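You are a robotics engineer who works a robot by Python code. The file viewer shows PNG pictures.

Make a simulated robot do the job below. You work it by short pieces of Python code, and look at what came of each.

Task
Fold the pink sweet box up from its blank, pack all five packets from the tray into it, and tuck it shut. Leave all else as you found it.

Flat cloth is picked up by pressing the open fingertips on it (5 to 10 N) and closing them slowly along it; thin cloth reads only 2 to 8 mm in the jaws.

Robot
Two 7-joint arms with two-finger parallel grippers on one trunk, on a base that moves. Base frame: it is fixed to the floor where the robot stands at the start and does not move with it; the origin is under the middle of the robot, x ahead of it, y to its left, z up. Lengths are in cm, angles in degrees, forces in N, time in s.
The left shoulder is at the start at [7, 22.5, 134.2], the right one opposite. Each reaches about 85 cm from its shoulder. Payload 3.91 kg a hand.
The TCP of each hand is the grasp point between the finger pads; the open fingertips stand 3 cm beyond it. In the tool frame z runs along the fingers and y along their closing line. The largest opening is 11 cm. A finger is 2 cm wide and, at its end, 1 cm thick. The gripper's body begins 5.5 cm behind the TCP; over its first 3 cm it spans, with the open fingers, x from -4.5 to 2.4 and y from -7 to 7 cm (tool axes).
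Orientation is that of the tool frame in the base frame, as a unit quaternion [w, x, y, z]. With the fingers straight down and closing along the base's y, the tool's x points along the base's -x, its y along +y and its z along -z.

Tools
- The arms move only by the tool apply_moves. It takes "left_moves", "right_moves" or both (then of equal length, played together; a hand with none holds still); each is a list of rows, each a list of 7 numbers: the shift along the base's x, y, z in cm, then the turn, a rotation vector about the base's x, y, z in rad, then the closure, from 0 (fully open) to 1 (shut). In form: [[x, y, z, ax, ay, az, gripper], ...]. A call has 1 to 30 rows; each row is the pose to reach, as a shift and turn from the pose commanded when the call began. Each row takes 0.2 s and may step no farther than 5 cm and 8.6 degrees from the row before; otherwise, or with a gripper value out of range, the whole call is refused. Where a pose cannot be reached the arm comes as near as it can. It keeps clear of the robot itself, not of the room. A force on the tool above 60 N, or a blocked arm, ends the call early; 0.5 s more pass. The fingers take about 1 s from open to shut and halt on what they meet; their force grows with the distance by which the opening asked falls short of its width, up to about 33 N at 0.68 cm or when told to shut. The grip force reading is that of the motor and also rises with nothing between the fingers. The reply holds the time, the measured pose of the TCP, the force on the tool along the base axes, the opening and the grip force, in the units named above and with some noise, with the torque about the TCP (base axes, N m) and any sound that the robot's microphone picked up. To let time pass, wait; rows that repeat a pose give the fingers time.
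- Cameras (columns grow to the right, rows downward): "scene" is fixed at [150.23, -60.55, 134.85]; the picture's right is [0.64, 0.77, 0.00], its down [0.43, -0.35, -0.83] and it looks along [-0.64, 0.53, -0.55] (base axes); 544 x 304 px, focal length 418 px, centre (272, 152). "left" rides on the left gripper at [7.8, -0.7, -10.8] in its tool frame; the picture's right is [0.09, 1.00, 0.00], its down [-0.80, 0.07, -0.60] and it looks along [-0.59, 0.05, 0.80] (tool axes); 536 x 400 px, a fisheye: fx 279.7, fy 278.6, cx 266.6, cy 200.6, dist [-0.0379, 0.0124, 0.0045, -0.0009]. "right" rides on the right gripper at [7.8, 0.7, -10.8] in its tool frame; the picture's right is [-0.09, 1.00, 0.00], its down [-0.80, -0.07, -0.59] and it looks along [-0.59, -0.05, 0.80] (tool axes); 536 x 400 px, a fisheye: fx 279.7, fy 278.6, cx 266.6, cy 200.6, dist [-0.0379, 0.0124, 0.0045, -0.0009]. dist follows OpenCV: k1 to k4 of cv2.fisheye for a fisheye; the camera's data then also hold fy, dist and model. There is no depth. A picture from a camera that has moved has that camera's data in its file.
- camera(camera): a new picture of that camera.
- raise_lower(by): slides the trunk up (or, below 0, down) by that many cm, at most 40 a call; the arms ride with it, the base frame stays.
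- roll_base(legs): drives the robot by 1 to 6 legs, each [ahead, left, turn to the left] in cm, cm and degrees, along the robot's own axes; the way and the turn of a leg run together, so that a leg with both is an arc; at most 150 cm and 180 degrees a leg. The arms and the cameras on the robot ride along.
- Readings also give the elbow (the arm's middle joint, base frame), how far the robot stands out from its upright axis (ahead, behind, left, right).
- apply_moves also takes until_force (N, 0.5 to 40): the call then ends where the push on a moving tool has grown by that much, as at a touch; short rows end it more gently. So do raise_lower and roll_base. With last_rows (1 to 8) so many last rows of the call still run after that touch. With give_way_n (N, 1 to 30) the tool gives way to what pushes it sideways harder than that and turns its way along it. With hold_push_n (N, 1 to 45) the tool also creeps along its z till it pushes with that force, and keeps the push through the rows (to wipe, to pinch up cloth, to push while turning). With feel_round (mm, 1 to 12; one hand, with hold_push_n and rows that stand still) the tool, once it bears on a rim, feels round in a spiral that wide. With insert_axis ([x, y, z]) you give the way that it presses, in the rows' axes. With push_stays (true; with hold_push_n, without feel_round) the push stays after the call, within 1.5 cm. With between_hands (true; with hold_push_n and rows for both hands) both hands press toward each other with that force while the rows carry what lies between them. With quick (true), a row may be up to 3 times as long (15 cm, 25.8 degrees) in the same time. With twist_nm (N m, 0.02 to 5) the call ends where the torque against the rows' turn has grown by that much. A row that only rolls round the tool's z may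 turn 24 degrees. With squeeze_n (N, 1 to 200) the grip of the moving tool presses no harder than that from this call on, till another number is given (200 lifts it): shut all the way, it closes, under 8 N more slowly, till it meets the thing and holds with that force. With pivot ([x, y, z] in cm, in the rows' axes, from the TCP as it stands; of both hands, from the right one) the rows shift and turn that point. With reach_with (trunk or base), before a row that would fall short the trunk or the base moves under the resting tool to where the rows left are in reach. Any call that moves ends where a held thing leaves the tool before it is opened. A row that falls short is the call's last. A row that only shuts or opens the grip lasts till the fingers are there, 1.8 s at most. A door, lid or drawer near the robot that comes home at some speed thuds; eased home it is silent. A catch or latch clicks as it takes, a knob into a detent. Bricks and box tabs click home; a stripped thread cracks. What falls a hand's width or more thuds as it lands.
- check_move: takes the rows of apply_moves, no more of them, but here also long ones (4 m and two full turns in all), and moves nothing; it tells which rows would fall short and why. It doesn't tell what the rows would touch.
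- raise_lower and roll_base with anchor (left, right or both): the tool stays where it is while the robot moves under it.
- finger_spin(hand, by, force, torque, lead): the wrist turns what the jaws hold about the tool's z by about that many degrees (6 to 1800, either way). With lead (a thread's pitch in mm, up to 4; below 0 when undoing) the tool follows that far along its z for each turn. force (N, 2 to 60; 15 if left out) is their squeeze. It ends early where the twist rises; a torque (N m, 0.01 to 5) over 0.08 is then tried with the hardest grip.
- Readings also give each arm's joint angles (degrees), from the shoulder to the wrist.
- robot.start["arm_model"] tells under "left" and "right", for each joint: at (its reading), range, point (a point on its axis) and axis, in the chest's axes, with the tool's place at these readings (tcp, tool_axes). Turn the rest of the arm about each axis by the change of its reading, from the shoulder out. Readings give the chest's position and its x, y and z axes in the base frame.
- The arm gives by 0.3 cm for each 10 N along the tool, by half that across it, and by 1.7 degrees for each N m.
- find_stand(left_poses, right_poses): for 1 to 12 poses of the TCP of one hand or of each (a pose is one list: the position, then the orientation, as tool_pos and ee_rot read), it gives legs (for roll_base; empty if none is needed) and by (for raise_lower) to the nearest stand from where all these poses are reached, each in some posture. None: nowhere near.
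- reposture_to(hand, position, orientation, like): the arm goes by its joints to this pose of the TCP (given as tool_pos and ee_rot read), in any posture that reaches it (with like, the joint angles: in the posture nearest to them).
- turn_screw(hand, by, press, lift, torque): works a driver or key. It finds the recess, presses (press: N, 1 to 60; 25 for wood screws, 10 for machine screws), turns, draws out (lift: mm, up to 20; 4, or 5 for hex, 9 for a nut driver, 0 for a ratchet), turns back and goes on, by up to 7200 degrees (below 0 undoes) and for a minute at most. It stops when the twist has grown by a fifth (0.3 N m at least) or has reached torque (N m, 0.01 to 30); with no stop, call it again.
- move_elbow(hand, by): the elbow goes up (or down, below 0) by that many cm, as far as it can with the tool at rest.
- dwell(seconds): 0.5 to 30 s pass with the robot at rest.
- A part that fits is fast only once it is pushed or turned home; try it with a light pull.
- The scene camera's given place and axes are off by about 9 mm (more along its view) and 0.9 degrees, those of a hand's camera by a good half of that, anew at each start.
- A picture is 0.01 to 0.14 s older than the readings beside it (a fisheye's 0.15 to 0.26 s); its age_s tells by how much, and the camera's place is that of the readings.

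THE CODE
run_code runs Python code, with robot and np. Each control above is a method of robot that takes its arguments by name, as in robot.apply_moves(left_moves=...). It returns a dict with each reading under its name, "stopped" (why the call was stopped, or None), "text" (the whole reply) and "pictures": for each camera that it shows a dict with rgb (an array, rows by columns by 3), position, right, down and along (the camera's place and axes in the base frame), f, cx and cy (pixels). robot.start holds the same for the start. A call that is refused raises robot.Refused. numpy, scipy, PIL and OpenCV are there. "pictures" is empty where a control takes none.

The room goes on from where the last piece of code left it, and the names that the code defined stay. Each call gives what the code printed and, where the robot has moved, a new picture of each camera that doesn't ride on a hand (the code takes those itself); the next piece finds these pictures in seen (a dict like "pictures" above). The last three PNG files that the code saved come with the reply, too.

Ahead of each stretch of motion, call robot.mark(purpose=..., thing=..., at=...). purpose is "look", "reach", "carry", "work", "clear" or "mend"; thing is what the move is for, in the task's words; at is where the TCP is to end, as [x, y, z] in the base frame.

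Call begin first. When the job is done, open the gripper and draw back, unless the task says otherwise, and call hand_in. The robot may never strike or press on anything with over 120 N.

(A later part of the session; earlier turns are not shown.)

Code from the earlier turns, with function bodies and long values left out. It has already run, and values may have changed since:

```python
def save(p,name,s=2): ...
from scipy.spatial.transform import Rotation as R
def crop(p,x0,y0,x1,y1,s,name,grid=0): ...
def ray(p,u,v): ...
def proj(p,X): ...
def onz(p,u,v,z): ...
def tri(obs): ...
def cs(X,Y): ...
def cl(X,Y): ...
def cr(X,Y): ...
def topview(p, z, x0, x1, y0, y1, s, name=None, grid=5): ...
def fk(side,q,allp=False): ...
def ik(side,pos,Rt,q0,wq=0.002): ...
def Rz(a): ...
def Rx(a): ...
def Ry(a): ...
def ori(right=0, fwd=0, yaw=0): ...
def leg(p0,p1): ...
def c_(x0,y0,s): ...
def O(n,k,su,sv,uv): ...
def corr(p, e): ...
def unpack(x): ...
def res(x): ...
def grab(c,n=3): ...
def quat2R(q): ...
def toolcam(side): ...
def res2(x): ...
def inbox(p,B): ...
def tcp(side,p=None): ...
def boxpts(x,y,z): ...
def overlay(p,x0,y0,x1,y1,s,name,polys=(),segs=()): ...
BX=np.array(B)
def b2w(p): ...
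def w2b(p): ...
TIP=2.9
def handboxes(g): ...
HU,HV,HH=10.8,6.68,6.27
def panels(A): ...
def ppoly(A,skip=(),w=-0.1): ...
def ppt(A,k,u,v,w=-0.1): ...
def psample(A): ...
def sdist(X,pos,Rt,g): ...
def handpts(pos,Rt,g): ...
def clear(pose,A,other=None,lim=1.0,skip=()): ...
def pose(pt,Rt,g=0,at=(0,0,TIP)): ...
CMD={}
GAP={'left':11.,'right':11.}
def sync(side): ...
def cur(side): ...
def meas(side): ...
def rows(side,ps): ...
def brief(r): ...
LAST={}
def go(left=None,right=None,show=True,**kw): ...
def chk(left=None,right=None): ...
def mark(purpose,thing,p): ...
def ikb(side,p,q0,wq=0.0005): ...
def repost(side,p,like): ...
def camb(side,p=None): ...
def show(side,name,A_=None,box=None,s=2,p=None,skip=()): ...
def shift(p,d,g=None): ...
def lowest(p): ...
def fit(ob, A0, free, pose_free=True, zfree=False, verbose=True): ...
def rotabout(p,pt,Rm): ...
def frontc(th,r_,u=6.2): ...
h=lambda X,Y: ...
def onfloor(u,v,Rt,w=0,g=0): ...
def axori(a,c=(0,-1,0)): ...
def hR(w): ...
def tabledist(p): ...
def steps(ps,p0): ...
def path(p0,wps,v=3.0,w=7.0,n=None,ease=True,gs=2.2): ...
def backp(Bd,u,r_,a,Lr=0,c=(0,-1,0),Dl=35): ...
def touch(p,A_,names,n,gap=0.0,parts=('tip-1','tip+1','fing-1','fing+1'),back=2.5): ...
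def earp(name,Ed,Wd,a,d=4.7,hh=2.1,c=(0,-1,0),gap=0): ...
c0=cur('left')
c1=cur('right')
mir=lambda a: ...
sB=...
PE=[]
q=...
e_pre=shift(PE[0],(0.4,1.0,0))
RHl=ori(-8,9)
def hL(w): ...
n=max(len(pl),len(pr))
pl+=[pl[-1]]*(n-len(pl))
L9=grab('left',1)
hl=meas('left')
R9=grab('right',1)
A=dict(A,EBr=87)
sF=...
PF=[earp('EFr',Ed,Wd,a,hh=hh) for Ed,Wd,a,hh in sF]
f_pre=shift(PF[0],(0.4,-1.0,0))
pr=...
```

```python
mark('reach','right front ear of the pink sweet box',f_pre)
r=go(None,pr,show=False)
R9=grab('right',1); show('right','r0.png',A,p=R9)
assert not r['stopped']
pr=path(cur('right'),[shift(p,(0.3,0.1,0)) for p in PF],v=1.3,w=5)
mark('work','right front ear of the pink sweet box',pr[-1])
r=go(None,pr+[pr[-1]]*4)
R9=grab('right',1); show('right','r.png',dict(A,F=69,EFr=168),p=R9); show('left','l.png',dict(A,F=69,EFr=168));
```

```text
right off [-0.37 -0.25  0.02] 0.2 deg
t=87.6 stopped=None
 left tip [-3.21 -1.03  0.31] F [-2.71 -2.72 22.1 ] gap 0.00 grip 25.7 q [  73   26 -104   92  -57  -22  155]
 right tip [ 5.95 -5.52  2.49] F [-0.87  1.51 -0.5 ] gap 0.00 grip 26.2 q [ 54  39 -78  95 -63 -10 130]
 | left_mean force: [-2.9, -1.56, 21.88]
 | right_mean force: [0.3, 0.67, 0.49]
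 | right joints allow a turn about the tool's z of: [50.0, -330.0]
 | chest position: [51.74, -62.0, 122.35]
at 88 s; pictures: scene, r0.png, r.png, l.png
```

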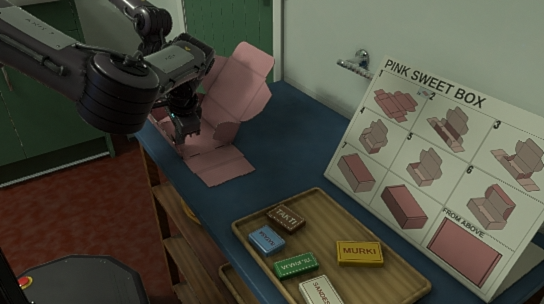

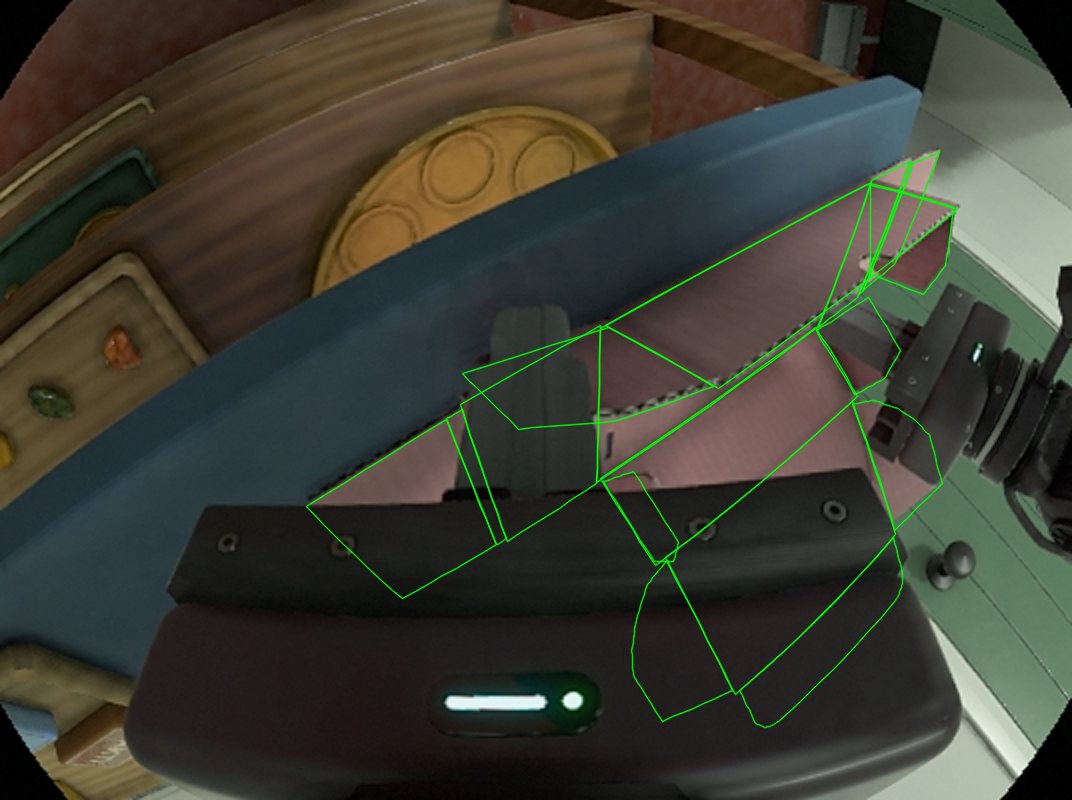

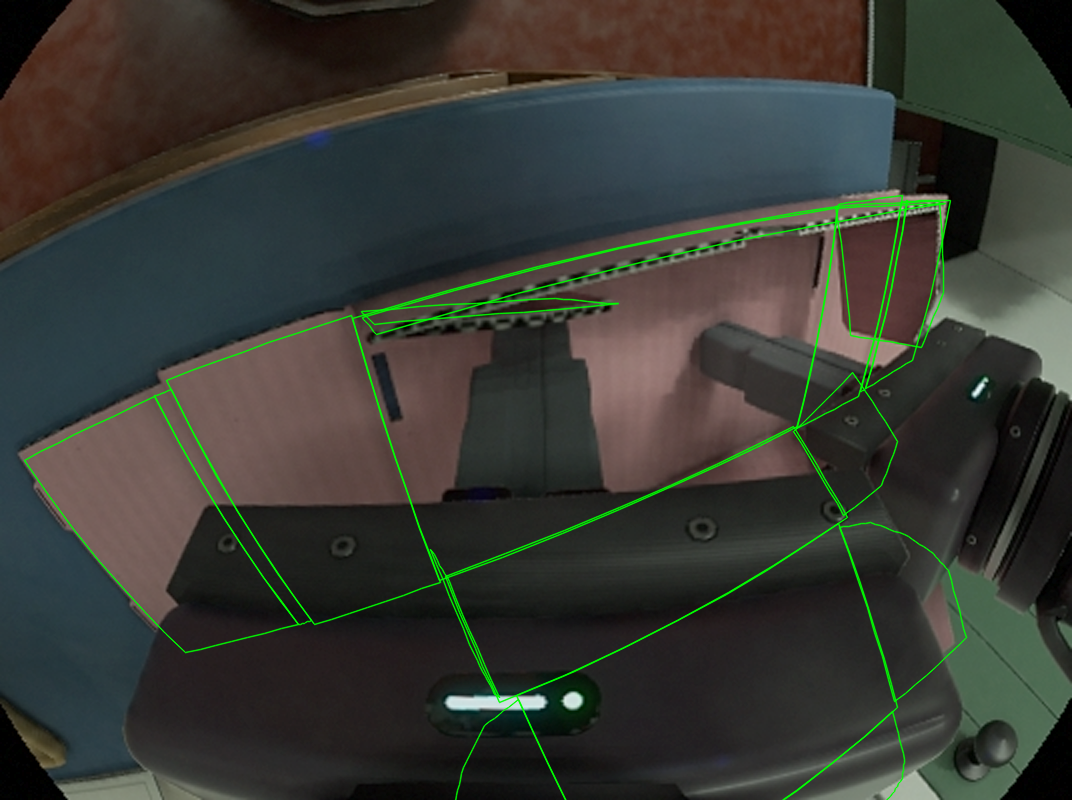

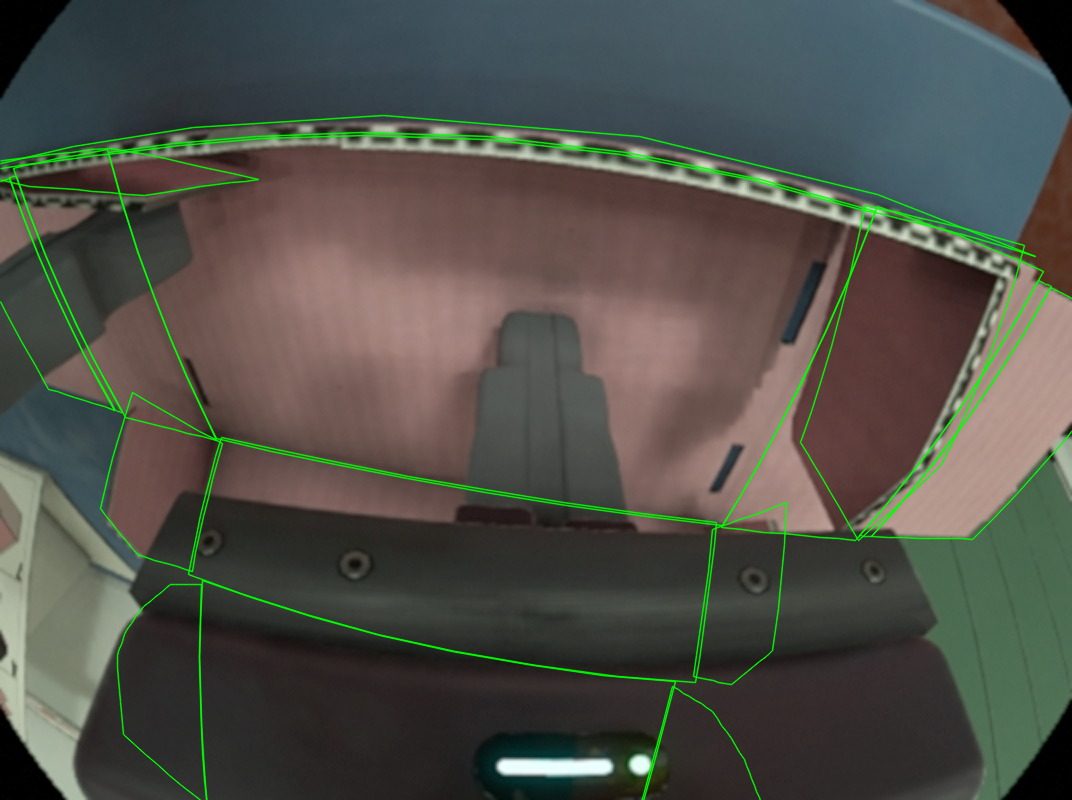

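```python
A=dict(A,EFr=90,EBr=88,F=71,B=65,EFl=92)
def h1(Fd,Bd,EF,EB,d=5.3,lift=0.0):
    Aq={'F':Fd,'B':Bd,'EFr':EF,'EBr':EB}; r_=4.5+(6.25-d)*1.32/2.52
    Pf=ppt(Aq,'EFr',10.5+d,-(HV+r_)); Pb=ppt(Aq,'EBr',10.5+d,HV+r_)
    y=np.array([0,*(Pb-Pf)[1:]]); L_=np.linalg.norm(y); y/=L_
    x=np.array([1.,0,0]); yy=-y; z=np.cross(x,yy)
    Rt=np.array([x,yy,z]).T
    return pose((Pf+Pb)/2+[0,0,lift],Rt,max(L_-1.3,0))
print(h1(71,65,90,88)[1]); hl=meas('left')
hp=h1(71,65,90,88,lift=1.3)
c1=cur('right')
pr=path(c1,[pose((7.3,-4.0,5.0),ori(23,1)),pose((8.4,-2.4,8.6),ori(18,2,12),0.5),pose((10.2,-0.3,9.0),ori(6,2,60),4.5),hp],v=2.2,w=7.8)
for p in pr: print(p[0]+p[1][:,2]*TIP,'%.1f'%p[2],clear(p,A,hl))
seq=[(71,65,90,88),(77,70,98,97),(83,74,108,107),(88,77,116,116),(91.5,80,120,120),(91.5,91.5,120,120)]
for s_ in seq:
    p=h1(*s_); print(s_,p[0]+p[1][:,2]*TIP,'%.1f'%p[2],clear(p,dict(A,F=s_[0],B=s_[1],EFr=s_[2],EBr=s_[3]),hl))
chk(None,pr+[h1(*s_) for s_ in seq])
```

```text
[[ 1.   -0.    0.  ]
 [ 0.   -1.    0.04]
 [ 0.   -0.04 -1.  ]]
[ 6.66 -5.06  3.14] 0.0 ['EFr/fing-1 0.6']
[ 7.26 -4.08  4.86] 0.0 ['EFr/fing-1 0.8']
[ 7.76 -3.29  6.69] 0.1 []
[ 8.23 -2.62  8.32] 0.4 []
[ 8.64 -2.1   8.69] 0.8 []
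[ 8.99 -1.68  8.8 ] 1.3 []
[ 9.3  -1.34  8.89] 1.9 []
[ 9.58 -1.05  8.94] 2.6 []
[ 9.82 -0.79  8.98] 3.2 []
[10.02 -0.55  9.  ] 3.9 []
[10.18 -0.34  9.  ] 4.4 []
[10.29 -0.14  8.93] 4.9 []
[10.39  0.04  8.7 ] 5.2 []
[10.48  0.19  8.36] 5.6 []
[10.56  0.31  7.97] 5.9 []
[10.59  0.35  7.81] 6.0 []
(71, 65, 90, 88) [10.59  0.35  6.51] 6.0 ['EFr/tip+1 -0.1', 'EBr/tip-1 -0.1']
(77, 70, 98, 97) [9.81 0.38 6.17] 4.9 ['EFr/tip+1 -0.1', 'EBr/tip-1 -0.1']
(83, 74, 108, 107) [8.91 0.45 5.79] 4.2 ['EFr/tip+1 -0.1', 'EBr/tip-1 -0.1', 'hand/motor 3.7']
(88, 77, 116, 116) [8.18 0.53 5.45] 4.0 ['EFr/tip+1 -0.1', 'EBr/tip-1 -0.1', 'hand/motor 3.0']
(91.5, 80, 120, 120) [7.85 0.53 5.2 ] 3.8 ['EFr/tip+1 -0.1', 'EBr/tip-1 -0.1', 'hand/motor 2.6']
(91.5, 91.5, 120, 120) [7.85 0.   4.78] 2.6 ['EFr/tip+1 -0.1', 'EBr/tip-1 -0.1', 'hand/motor 2.6']
every row is in reach
at 88 s; pictures: scene
```

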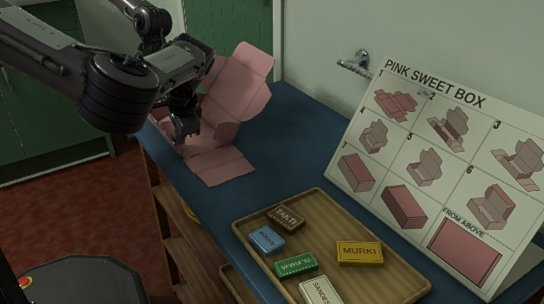

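```python
mark('reach','right ears of the pink sweet box (to hold the walls upright)',hp)
r=go(None,[shift(p,(0.3,0.15,0)) for p in pr])
R9=grab('right',2);L9=grab('left',2)
show('right','r.png',A,p=R9); show('left','l.png',A,p=L9);
```

```text
right off [-0.36 -0.22  0.12] 0.5 deg
t=91.9 stopped=None
 left tip [-3.21 -1.03  0.31] F [-2.12 -1.75 22.8 ] gap 0.00 grip 25.4 q [  73   26 -104   93  -58  -22  156]
 right tip [10.56  0.4   7.83] F [-0.13  0.29 -0.2 ] gap 5.98 grip 0.1 q [  85   25 -103   89  -74   -6   58]
 | right joints allow a turn about the tool's z of: [120.0, -250.0]
 | chest position: [51.84, -61.91, 122.02]
at 92 s; pictures: scene, r.png, l.png
```

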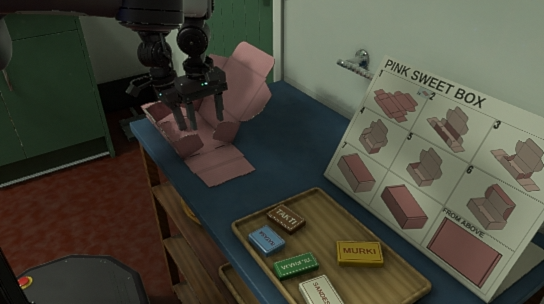

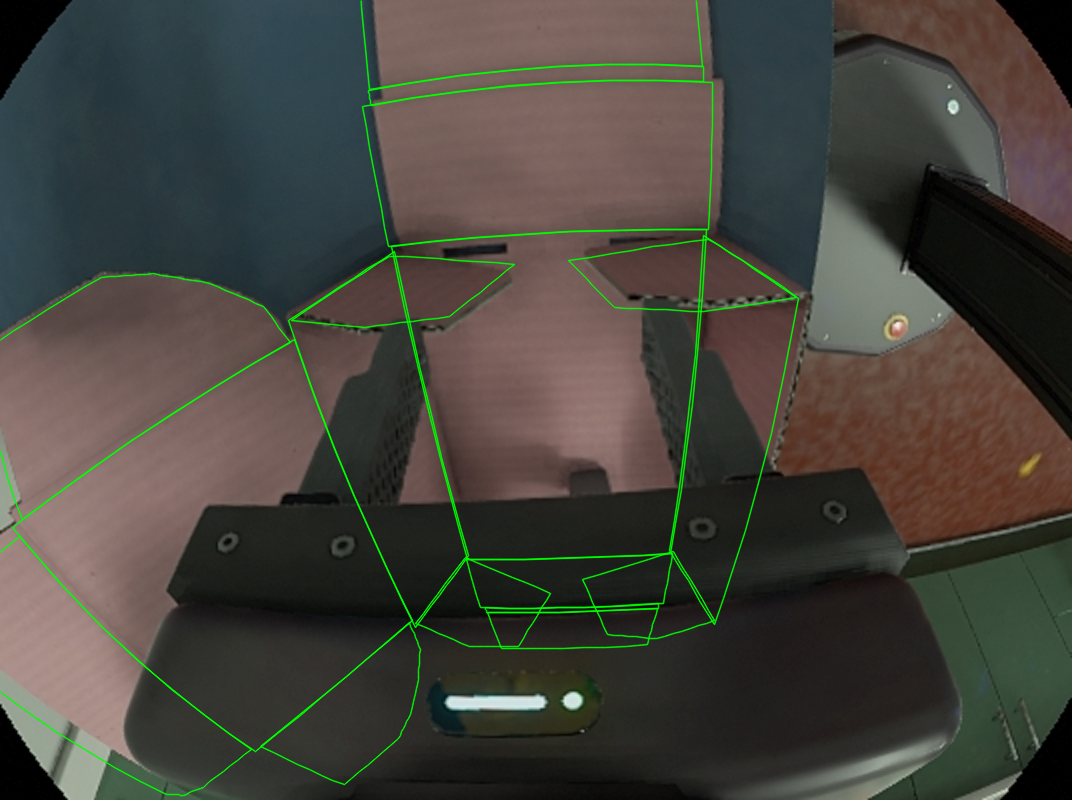

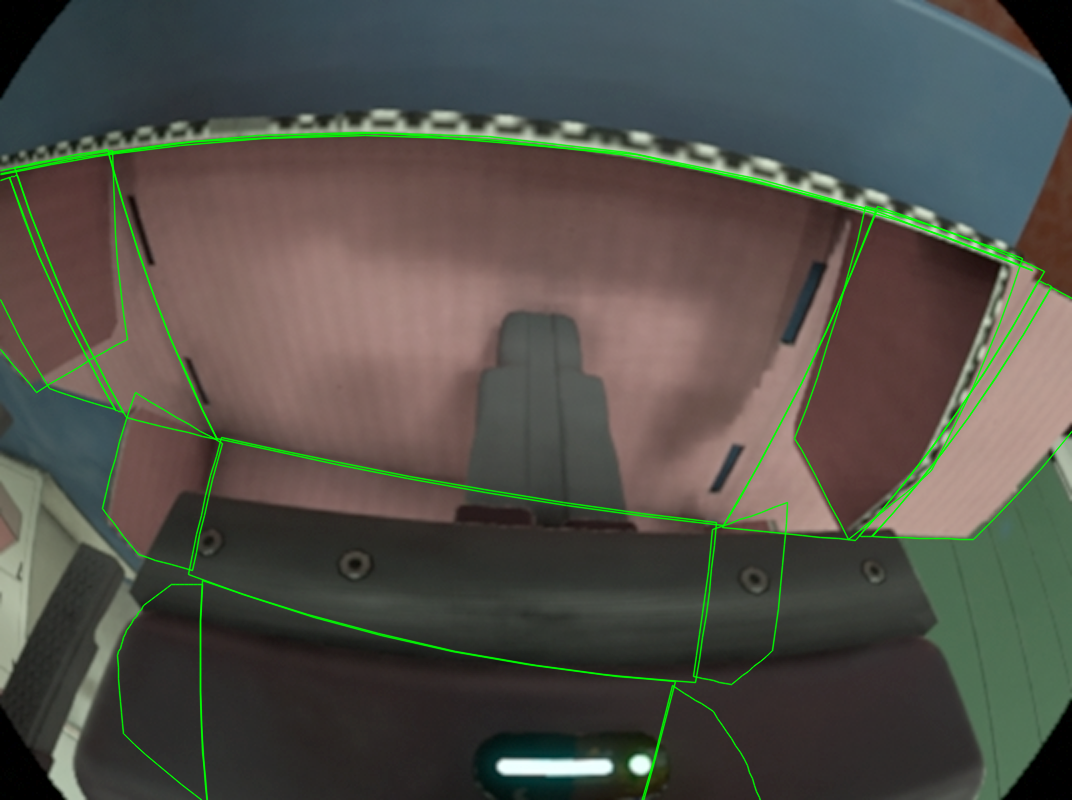

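```python
crop(R9,130,20,420,190,5,'r.png',20); crop(L9,330,90,536,290,6,'l.png',20); crop(L9,0,60,140,290,5,'l2.png',20)
```

```text
at 92 s; pictures: r.png, l.png, l2.png
```

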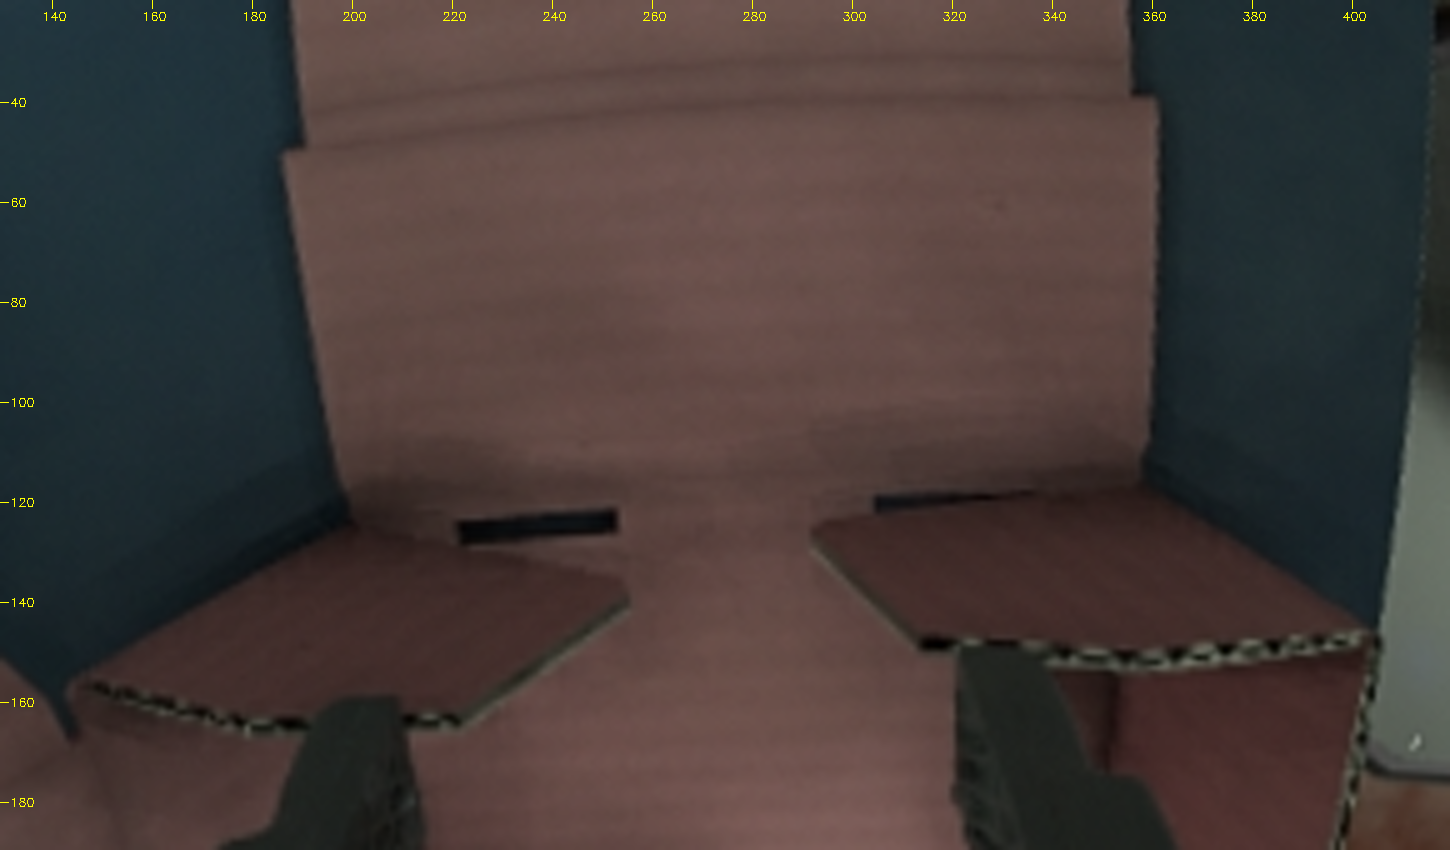

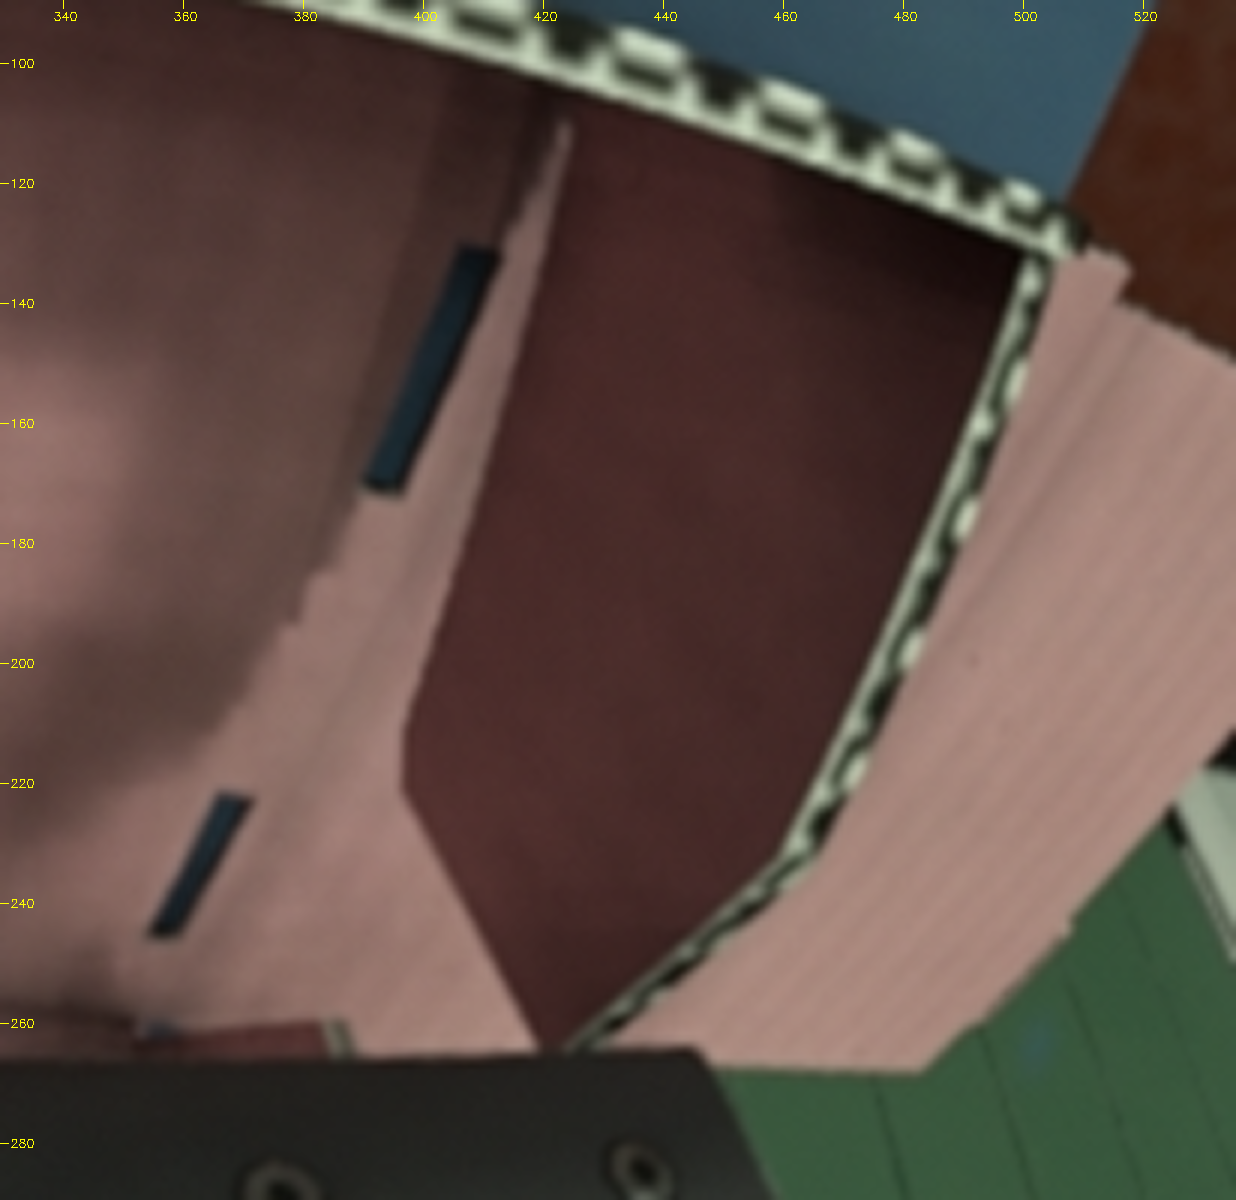

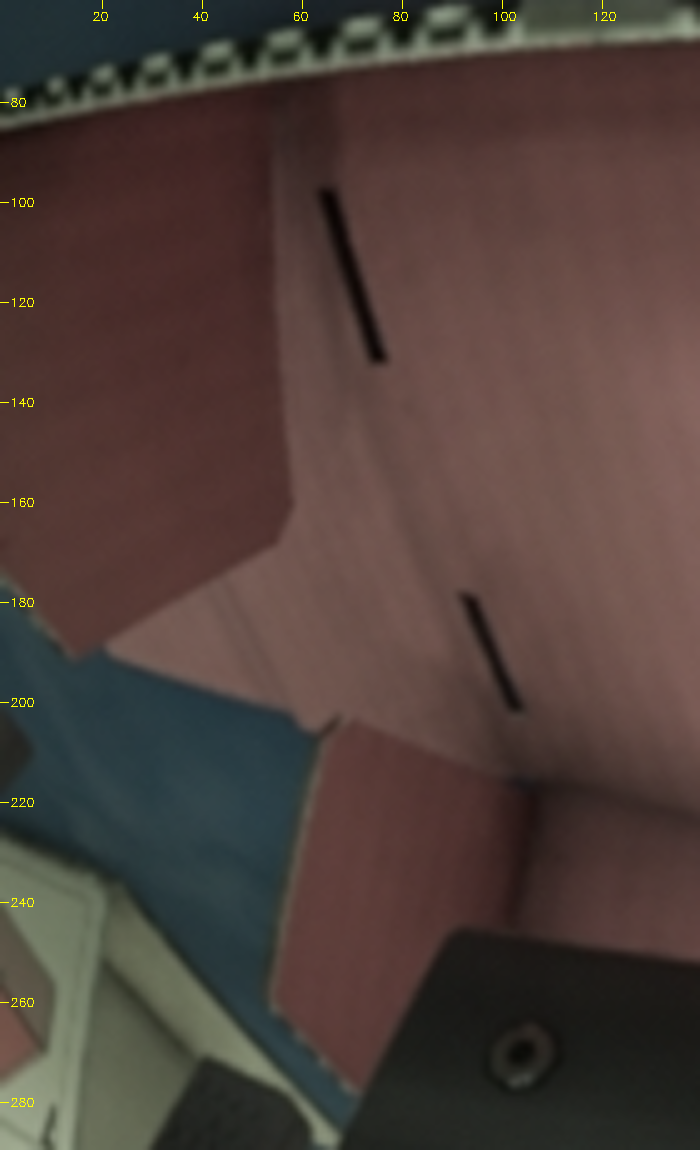

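```python
a=c_(130,20,5); b=c_(330,90,6); c=c_(0,60,5)
obR=[('right',R9,'base',10.15,4.88,a(458,534)),('right',R9,'base',10.15,2.11,a(617,521)),('right',R9,'base',10.15,-2.11,a(875,504)),('right',R9,'Or',17.18,6.81,a(283,151)),('right',R9,'Or',17.18,-6.81,a(1157,96)),
('right',R9,'EBr',16.75,11.18,a(462,722),-0.1),('right',R9,'EBr',14.23,12.5,a(245,727),-0.1),('right',R9,'EFr',16.75,-11.18,a(920,644),-0.1),('right',R9,'EFr',14.23,-12.5,a(1135,661),-0.1),('right',R9,'F',10.55,-12.95,a(1372,636),-0.1),('right',R9,'B',10.55,12.95,a(70,685),-0.1)]
obL=[('left',L9,'base',-10.15,-4.88,b(482,248)),('left',L9,'base',-10.15,-2.11,b(381,493)),('left',L9,'base',-10.15,2.11,b(236,795)),('left',L9,'base',-10.15,4.88,b(162,938)),('left',L9,'base',10.15,-4.88,c(326,187)),('left',L9,'base',10.15,-2.11,c(380,362)),('left',L9,'base',10.15,2.11,c(466,593)),('left',L9,'base',10.15,4.88,c(517,711)),('left',L9,'Il',-23.9,6.11,b(922,1072)),('left',L9,'Ol',-17.18,-6.81,b(1133,263)),
('left',L9,'EFl',-14.23,-12.5,b(800,860),-0.1),('left',L9,'EFr',16.75,-11.18,c(72,658),-0.1),('left',L9,'EBr',16.75,11.18,c(272,1005),-0.1),('left',L9,'Ir',23.9,6.11,c(103,652))]
fitR=fit(obR,A,['F','B','EFr','EBr'],zfree=True)
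fitL=fit(obL,A,['F','EFl','EFr','EBr'],zfree=True)
fitA=fit(obR+obL,A,['F','B','EFr','EBr','EFl'])
print(BX)
```

```text
pose [ 59.86 -15.61  -6.38  74.25] {'F': 71.6, 'EFr': 88.9, 'EFl': 92, 'B': 59.6, 'Dl': 35, 'L': -13, 'T': 0, 'EBl': 87, 'EBr': 92.1}
[[0.1, -0.3], [0.5, -0.3], [-0.5, 0.5], [-0.3, 0.3], [0.0, 0.3], [-0.7, 0.0], [1.3, -0.1], [-1.2, 0.1], [0.4, -0.2], [0.8, -0.0], [-0.1, -0.2]]
pose [ 60.13 -15.28  -6.87  74.19] {'F': 71.5, 'EFr': 89.0, 'EFl': 90.2, 'B': 65, 'Dl': 35, 'L': -13, 'T': 0, 'EBl': 87, 'EBr': 96.2}
[[0.2, -0.7], [-0.4, 0.3], [0.3, -0.4], [-0.3, 0.5], [-0.3, -0.2], [-0.2, 0.0], [-0.3, -0.4], [0.3, 0.9], [-0.4, 0.4], [0.5, 0.4], [-0.0, 0.0], [-0.0, 0.0], [0.4, -7.7], [1.5, 0.9]]
pose [ 60.01 -15.39  -7.11  74.28] {'F': 71.2, 'EFr': 89.7, 'EFl': 93.8, 'B': 60.5, 'Dl': 35, 'L': -13, 'T': 0, 'EBl': 87, 'EBr': 94.5}
[[-1.6, -2.1], [-1.0, -1.8], [-1.9, -0.4], [-1.1, -2.1], [-0.1, -0.1], [-0.6, 1.1], [0.9, -0.5], [-2.2, 0.5], [-0.4, 0.0], [0.0, -0.2], [-1.7, -2.6], [3.2, -0.5], [2.1, 0.7], [2.1, 0.1], [1.1, 1.1], [-0.6, -1.8], [-0.6, -1.2], [-0.7, -1.1], [-0.1, 0.5], [0.4, 1.1], [2.9, 1.2], [0.1, -0.3], [-1.0, -0.6], [-0.5, -0.8], [0.6, 0.1]]
[ 59.85 -15.15  -6.39  74.28]
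at 92 s; pictures: none, as the robot has not moved
```

```python
BXH={'left':np.array([60.10,-15.28,-6.85,74.25]),'right':np.array([59.86,-15.61,-6.5,74.27])}
def use(side): BX[:]=BXH[side]
_cur,_meas,_rows,_camb=cur,meas,rows,camb
def cur(side): use(side); return _cur(side)
def meas(side): use(side); return _meas(side)
def rows(side,ps): use(side); return _rows(side,ps)
def camb(side,p=None): use(side if side in BXH else 'left'); return _camb(side,p)
def brief(r):
    o='t=%.1f stopped=%s'%(r['clock'],r['stopped'])
    for s in('left','right'):
        use(s); Rt=Rz(-BX[2])@quat2R(r[s+'_ee_rot'])
        o+='\n %s tip %s F %s T %s gap %.2f grip %.1f q %s'%(s,w2b(r[s+'_tool_pos'])+TIP*Rt[:,2],Rz(-BX[2])@np.array(r[s+'_contact_force']),Rz(-BX[2])@np.array(r[s+'_wrist_torque']),r[s+'_finger_gap'],r[s+'_grasp_force'],np.round(r[s+'_joint angles']).astype(int))
    known=('clock','left_tool','right_tool','left_ee','right_ee','left_contact_force:','right_contact_force:','left_wrist','right_wrist','left_fing','right_fing','left_grasp','right_grasp','left_joint','right_joint','left_elbow','right_elbow','trunk tr','robot x','stands','chest')
    for l in r['text'].split('\n'):
        if not l.startswith(known): o+='\n | '+l
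    print(o)
def go(left=None,right=None,show=True,**kw):
    a={}
    if left is not None and right is not None:
        n=max(len(left),len(right)); left=left+[left[-1]]*(n-len(left)); right=right+[right[-1]]*(n-len(right))
    for s,ps in(('left',left),('right',right)):
        if ps is not None: a[s+'_moves']=rows(s,ps)
    r=robot.apply_moves(**a,**kw); LAST['r']=r
    for s,ps in(('left',left),('right',right)):
        if ps is None: continue
        use(s); GAP[s]=ps[-1][2]; tgt=(b2w(ps[-1][0]),Rz(BX[2])@ps[-1][1]); m=tcp(s)
        if r['stopped'] or 'hold_push_n' in kw or 'give_way_n' in kw: CMD[s]=m
        else:
            CMD[s]=tgt
            if show: print(' ',s,'off',Rz(-BX[2])@(m[0]-tgt[0]),'%.1f deg'%np.degrees(R.from_matrix(m[1]@tgt[1].T).magnitude()))
    if show: brief(r)
    return r
def bias(side): return cur(side)[0]-meas(side)[0]
A=dict(A,F=71.6,B=60,EFr=89,EBr=92,EFl=91)
bR=bias('right'); print(bR)
seq=[(71.6,60,89,92),(75,63.5,93,96),(78.5,67,98,101),(82,70.5,104,106),(85.5,74,110,111),(88.5,77,115,116),(91.5,80,120,120)]
P_=[shift(h1(*s_,d=5.5),bR) for s_ in seq]
gs=np.linspace(6.3,P_[-1][2],7); print([round(p[2],2) for p in P_],gs)
pr=[shift(P_[0],(0,0,0.6),gs[0]),shift(P_[0],(0,0,0.1),gs[0])]
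for i in range(1,7): pr+=[((P_[i-1][0]+P_[i][0])/2,P_[i][1],gs[i]),(P_[i][0],P_[i][1],gs[i])]
pr+=[shift(pr[-1],(0,0,-0.25))]*3
mark('work','front and back walls of the pink sweet box (hold upright by the right ears)',pr[-1])
r=go(None,pr)
Aq=dict(A,F=91.5,B=80,EFr=120,EBr=120)
R9=grab('right',2);L9=grab('left',2)
show('right','r.png',Aq,p=R9); show('left','l.png',Aq,p=L9);
```

```text
[ 0.36  0.22 -0.12]
[np.float64(6.1), np.float64(5.34), np.float64(4.69), np.float64(4.16), np.float64(3.77), np.float64(3.57), np.float64(3.41)] [6.3  5.82 5.34 4.86 4.37 3.89 3.41]
  right off [-0.52 -0.1   0.67] 0.4 deg
t=95.4 stopped=None
 left tip [-3.46 -0.96  0.35] F [-1.73 -0.71 21.3 ] T [-0.14  0.06 -0.05] gap 0.00 grip 26.0 q [  73   26 -104   92  -58  -22  156]
 right tip [7.45 0.76 5.4 ] F [-0.13 -0.62 11.5 ] T [ 0.04 -0.06 -0.01] gap 3.38 grip 0.0 q [  81   23 -104   93  -68  -19   63]
 | left_mean force: [-1.69, -0.97, 20.8]
 | right_mean force: [-0.71, -0.64, 11.67]
 | right joints allow a turn about the tool's z of: [120.0, -170.0]
at 95 s; pictures: scene, r.png, l.png
```

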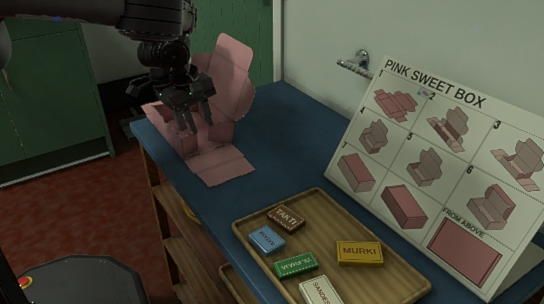

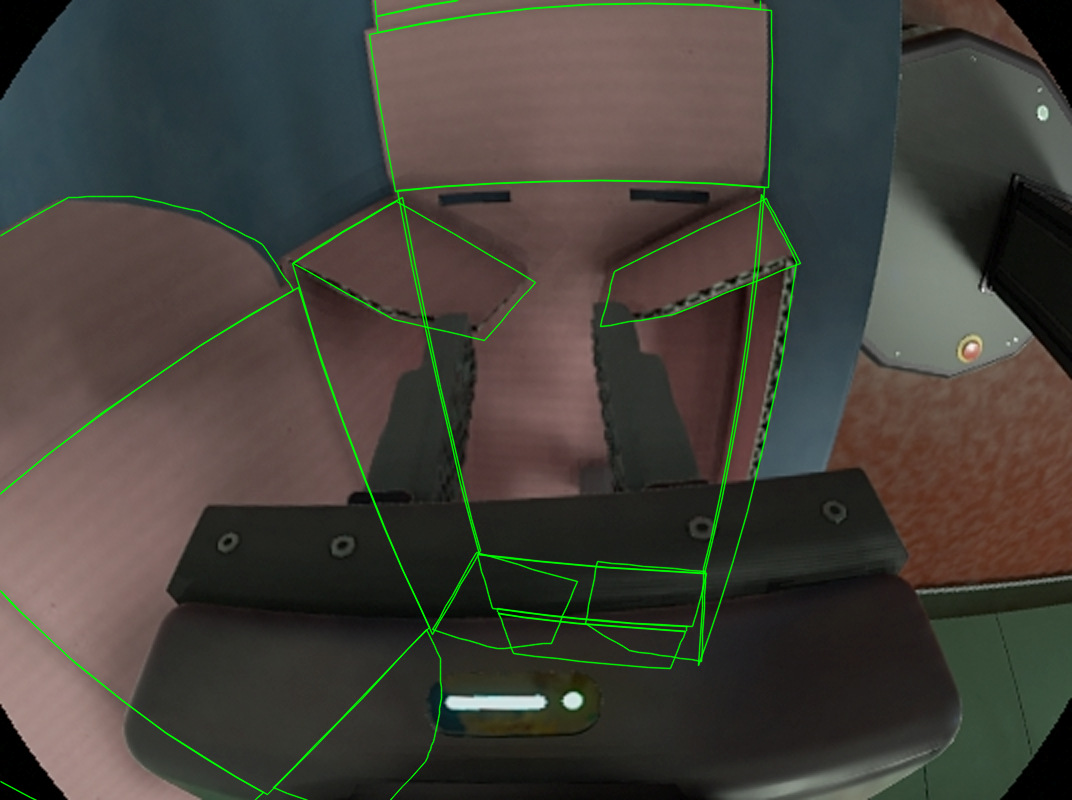

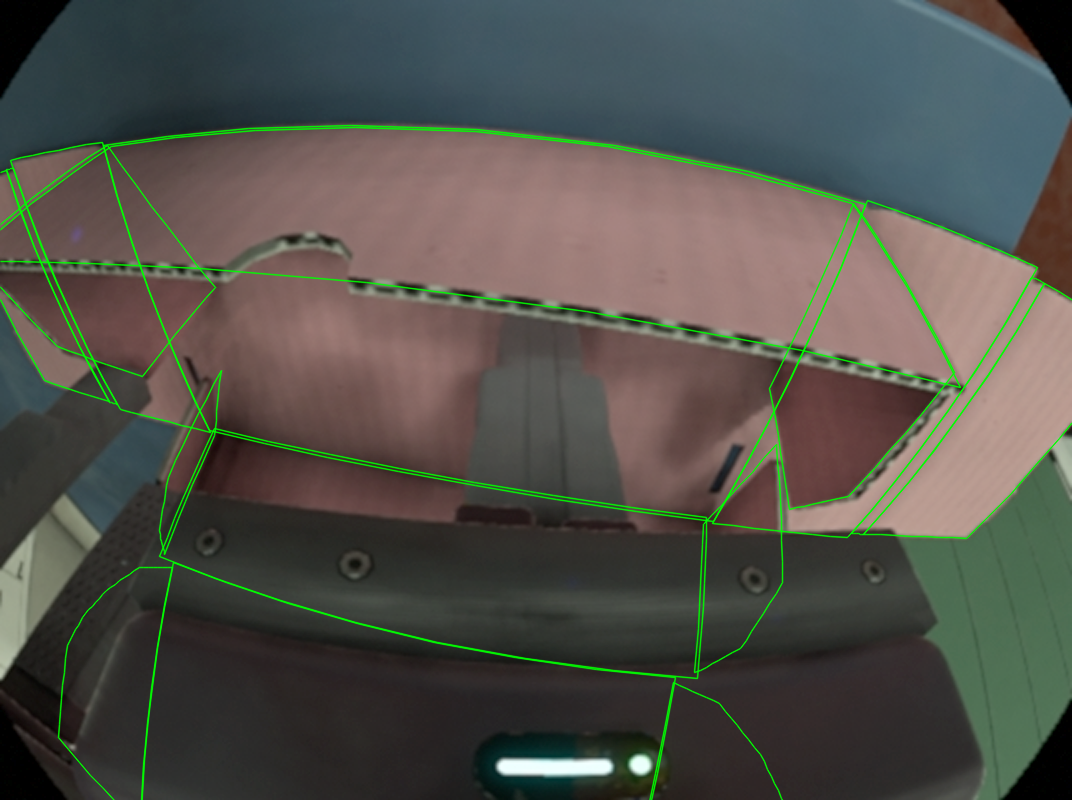

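```python
A=dict(A,F=91.5,B=78,EFr=119,EBr=116,EFl=91,EBl=88)
def wingp(sd,al,tau,lean,fwd=6,g=5.0,d=4.45,v0=0.0,split=0.5,gap=0):
    s=1 if sd=='r' else -1
    Aq={'O'+sd:al,'S'+sd:tau*split,'I'+sd:tau*(1-split)}; M=panels(Aq)['I'+sd][0]; n=-M[:3,2]
    pt=(M@np.array([s*(17.75+d),v0,-0.1,1]))[:3]; Rt=ori(s*lean,fwd)
    fy=s*(g/2+0.42); nm='+1' if s>0 else '-1'
    return touch(pose(pt,Rt,g,(0,fy,TIP)),Aq,['I'+sd],n,parts=('tip'+nm,'fing'+nm),gap=gap),Aq
hr=meas('right'); c0=cur('left')
sW=[(0,0,55),(10,0,55),(22,0,53),(35,0,50),(48,0,45),(60,0,39),(72,0,33),(83,0,27),(91,3,24),(91,18,20),(91,34,16),(91,50,12),(91,66,7),(91,82,2)]
PW=[]; q=LAST['r']['left_joint angles']
for al,tau,ln in sW:
    p,Aq=wingp('l',al,tau,ln,fwd=6+8*(1-al/91)); PW.append(p); q,e,mg,el=ikb('left',p,q,0.003)
    print(al,tau,p[0]+p[1]@[0,-2.92,TIP],'%.1f/%d'%(e,mg),'%.1f'%tabledist(p),clear(p,dict(A,**Aq),hr))
w_pre=shift(PW[0],(-2.6,0,-0.4))
pl=path(c0,[shift(c0,(-0.2,0.2,3.5)),pose((-6,-0.6,8.6),ori(-12,9),1.0),pose((-17,0,8.0),ori(-30,11),4),pose((-27,0,1.5),ori(-48,13),5),w_pre],v=3.3)
for p in pl: print(p[0]+p[1][:,2]*TIP,clear(p,A,hr))
chk(pl+PW)
```

```text
0 0 [-22.2    0.    -2.72] 0.0/49 5.8 ['Il/fing-1 -0.0']
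10 0 [-22.29   0.     0.39] 0.0/53 6.0 ['Il/tip-1 0.0']
22 0 [-21.79   0.     3.14] 0.0/57 6.5 ['Il/tip-1 0.0']
35 0 [-20.59   0.     5.79] 0.0/53 8.1 ['Il/tip-1 0.0']
48 0 [-18.88   0.     7.97] 0.0/47 3.0 ['Il/tip-1 0.0']
60 0 [-16.97   0.     9.5 ] 0.0/41 3.0 ['Il/tip-1 0.0']
72 0 [-14.78   0.    10.59] 0.0/34 3.0 ['Il/tip-1 0.0']
83 0 [-12.62   0.    11.16] 0.0/27 3.0 ['Il/tip-1 0.0']
91 3 [-10.73   0.    11.31] 0.0/23 3.0 ['Il/tip-1 0.0']
91 18 [-9.43  0.   11.15] 0.0/20 3.0 ['Il/tip-1 0.0']
91 34 [-8.15  0.   10.61] 0.0/17 3.0 ['Il/tip-1 0.0']
91 50 [-7.08  0.    9.75] 0.0/16 3.0 ['Il/tip-1 0.0']
91 66 [-6.3   0.    8.64] 0.0/13 3.0 ['Il/tip-1 0.0']
91 82 [-5.86  0.    7.4 ] 0.0/12 3.0 ['Ol/tip+1 1.0', 'Sl/tip+1 1.0', 'Il/tip-1 0.0']
[-3.48 -0.84  0.65] ['base/tip+1 0.4', 'table 0.6', 'hand/body 2.7']
[-3.76 -0.7   3.72] ['hand/body 2.6']
[-4.57 -0.66  6.69] ['hand/body 3.5']
[-6.5  -0.57  8.6 ] []
[-9.35 -0.38  8.53] []
[-12.2   -0.19   8.39] []
[-15.06  -0.05   8.19] []
[-17.91   0.     7.85] []
[-20.67   0.01   7.01] []
[-23.29   0.01   5.76] []
[-25.63   0.     4.08] []
[-27.    -0.     1.64] []
[-26.86   0.17  -1.29] []
[-26.62   0.46  -4.26] []
[-26.47   0.58  -5.45] []
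every row is in reach
at 95 s; pictures: scene
```

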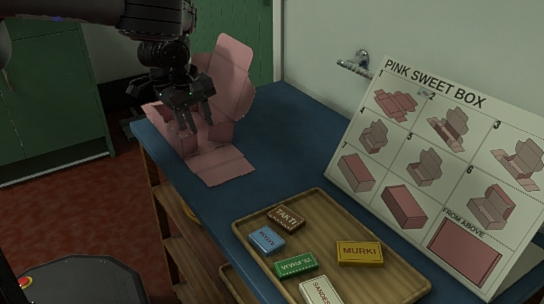

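```python
dW=[5.1,4.95,4.75,4.55]+[4.45]*10
PW=[wingp('l',al,tau,ln,fwd=6+8*(1-al/91),d=d)[0] for (al,tau,ln),d in zip(sW,dW)]
def rollp(sd,phi,d=4.0,fwd=6,ex=0.2):
    s=1 if sd=='r' else -1; f=np.radians(phi)
    ui=10.15-d*np.cos(f)-0.11*np.sin(f); z=6.2+0.11*np.cos(f)-d*np.sin(f); uo=10.9+ex
    return pose((s*(ui+uo)/2,0,z+0.1),ori(0,fwd),uo-ui)
P2=[rollp('l',ph_) for ph_ in (5,20,35,50,62,72,81,90)]
w_pre=shift(PW[0],(-2.0,0,-0.4))
pl=path(c0,[shift(c0,(-0.2,0.2,3.5)),pose((-6,-0.6,8.6),ori(-12,9),1.0),pose((-17,0,8.0),ori(-30,11),4),pose((-27,0,1.8),ori(-48,13),5),w_pre],v=3.3)
print([clear(p,A,hr) for p in pl]); chk(pl[1::2]+PW+P2)
c1=cur('right'); HOLD=shift(c1,(0.05,0,-0.42))
mark('reach','left side wall of the pink sweet box',w_pre)
r=go(pl,[shift(c1,(0.03,0,-0.2)),HOLD])
L9=grab('left',1);R9=grab('right',1)
show('right','r.png',A,p=R9); show('left','l.png',A,p=L9);
```

```text
[['base/tip+1 0.5', 'table 0.6', 'hand/body 2.7'], ['hand/body 2.6'], ['hand/body 3.7'], [], [], [], [], [], [], [], [], [], ['Il/tip-1 0.7'], []]
every row is in reach
  left off [-0.25  0.07 -0.08] 0.3 deg
  right off [-0.73 -0.11  1.03] 0.3 deg
t=99.6 stopped=None
 left tip [-26.7    0.49  -4.39] F [ 0.83 -1.01  0.3 ] T [ 0.   -0.02 -0.04] gap 5.01 grip 0.0 q [  50   59 -102   66   -8   49  110]
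 right tip [7.42 0.59 5.3 ] F [-2.69 -4.63 21.2 ] T [-0.05 -0.14  0.04] gap 3.37 grip 0.0 q [  81   24 -104   93  -67  -19   62]
 | left joints allow a turn about the tool's z of: [320.0, -120.0]
 | right joints allow a turn about the tool's z of: [120.0, -250.0]
at 100 s; pictures: scene, r.png, l.png
```

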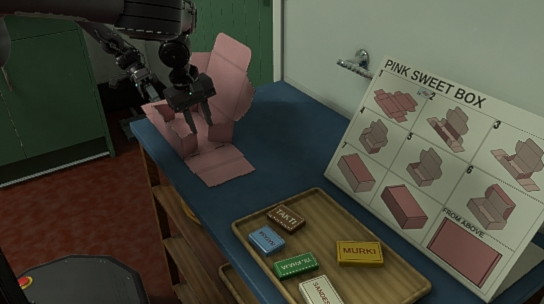

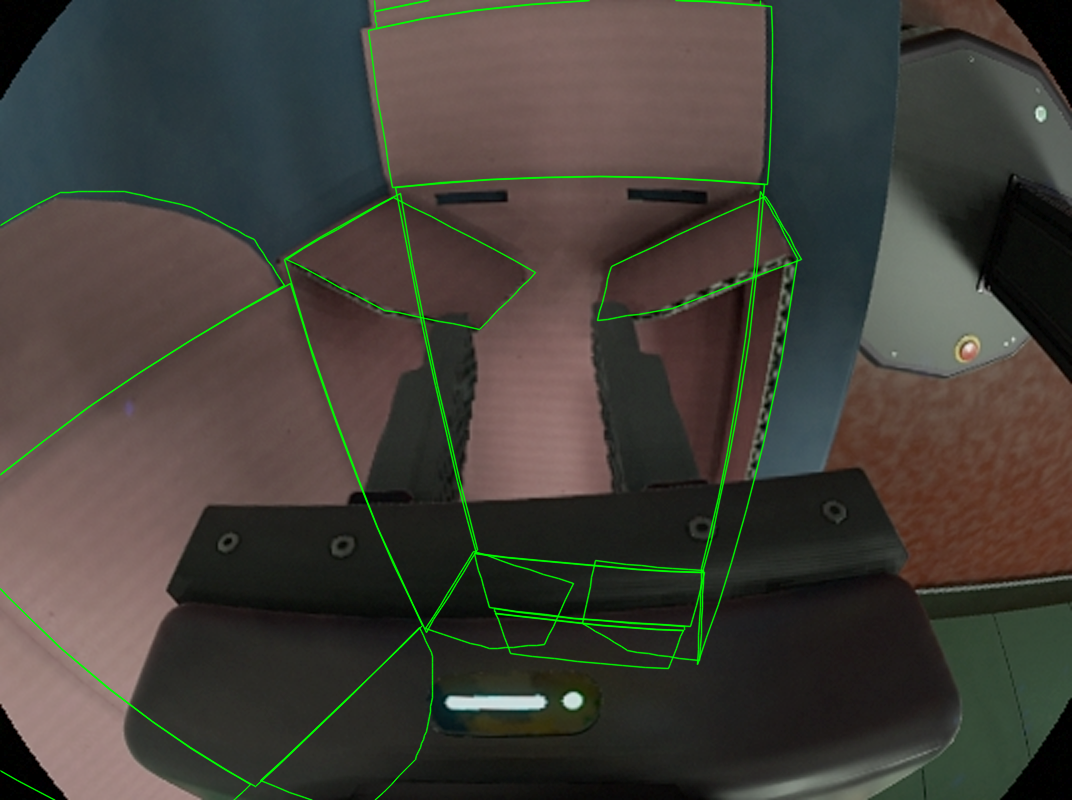

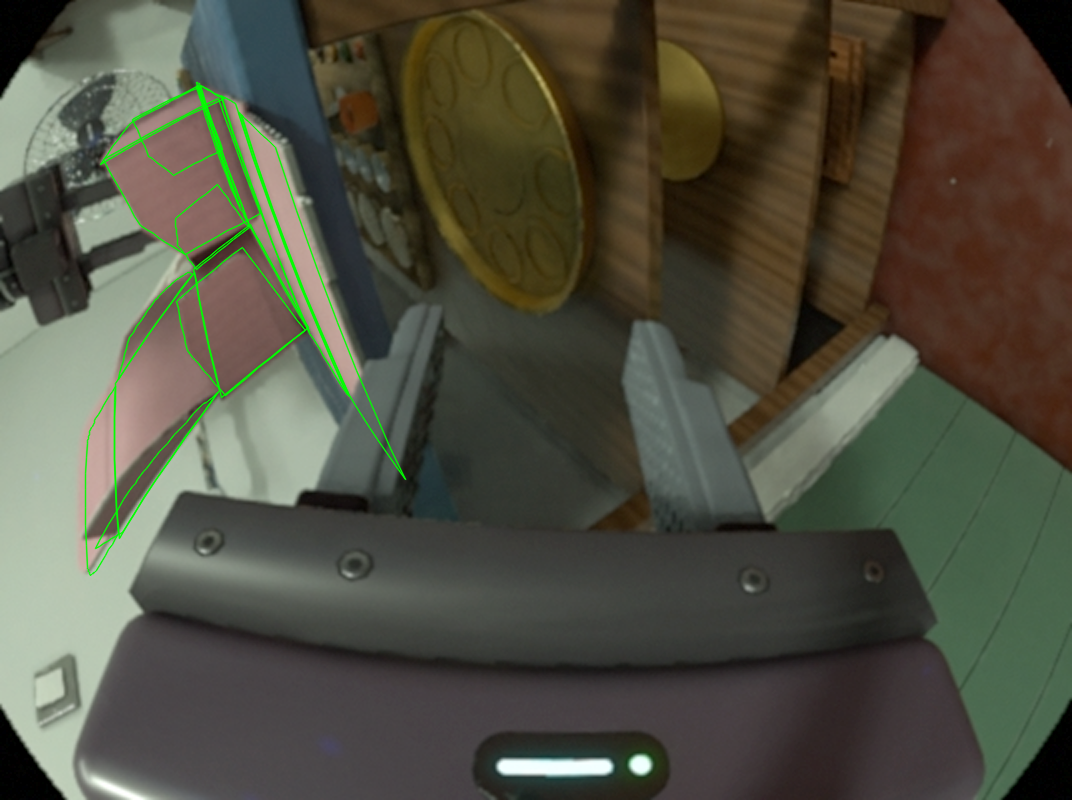

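```python
bL=bias('left'); print(bL)
pl=path(cur('left'),[shift(PW[0],bL+[0,0,-0.5])]+[shift(p,bL*0.7) for p in PW[1:9]],v=1.7,w=5)
mark('work','left side wall of the pink sweet box',pl[-1])
r=go(pl+[pl[-1]]*2)
Aq=dict(A,Ol=91,Sl=2,Il=2)
L9=grab('left',1);R9=grab('right',1)
show('right','r.png',Aq,p=R9); show('left','l.png',Aq,p=L9); show('scene','s.png',Aq,box=(110,10,320,200),s=5);
```

```text
[ 0.25 -0.07  0.08]
  left off [-0.08 -0.12 -0.12] 0.4 deg
t=103.9 stopped=None
 left tip [-13.31  -0.09   9.98] F [-1.15  0.37  0.7 ] T [-0.01  0.02  0.04] gap 5.03 grip 0.0 q [ 78  58 -97 108 -53  -2 140]
 right tip [7.38 0.61 5.28] F [-1.88 -3.84 21.1 ] T [-0.16 -0.11  0.02] gap 3.37 grip 0.1 q [  81   23 -104   92  -67  -19   62]
 | left_mean force: [-0.99, 0.57, 0.39]
 | right_mean force: [-1.74, -3.89, 20.84]
 | left joints allow a turn about the tool's z of: [320.0, -30.0]
at 104 s; pictures: scene, r.png, l.png, s.png
```

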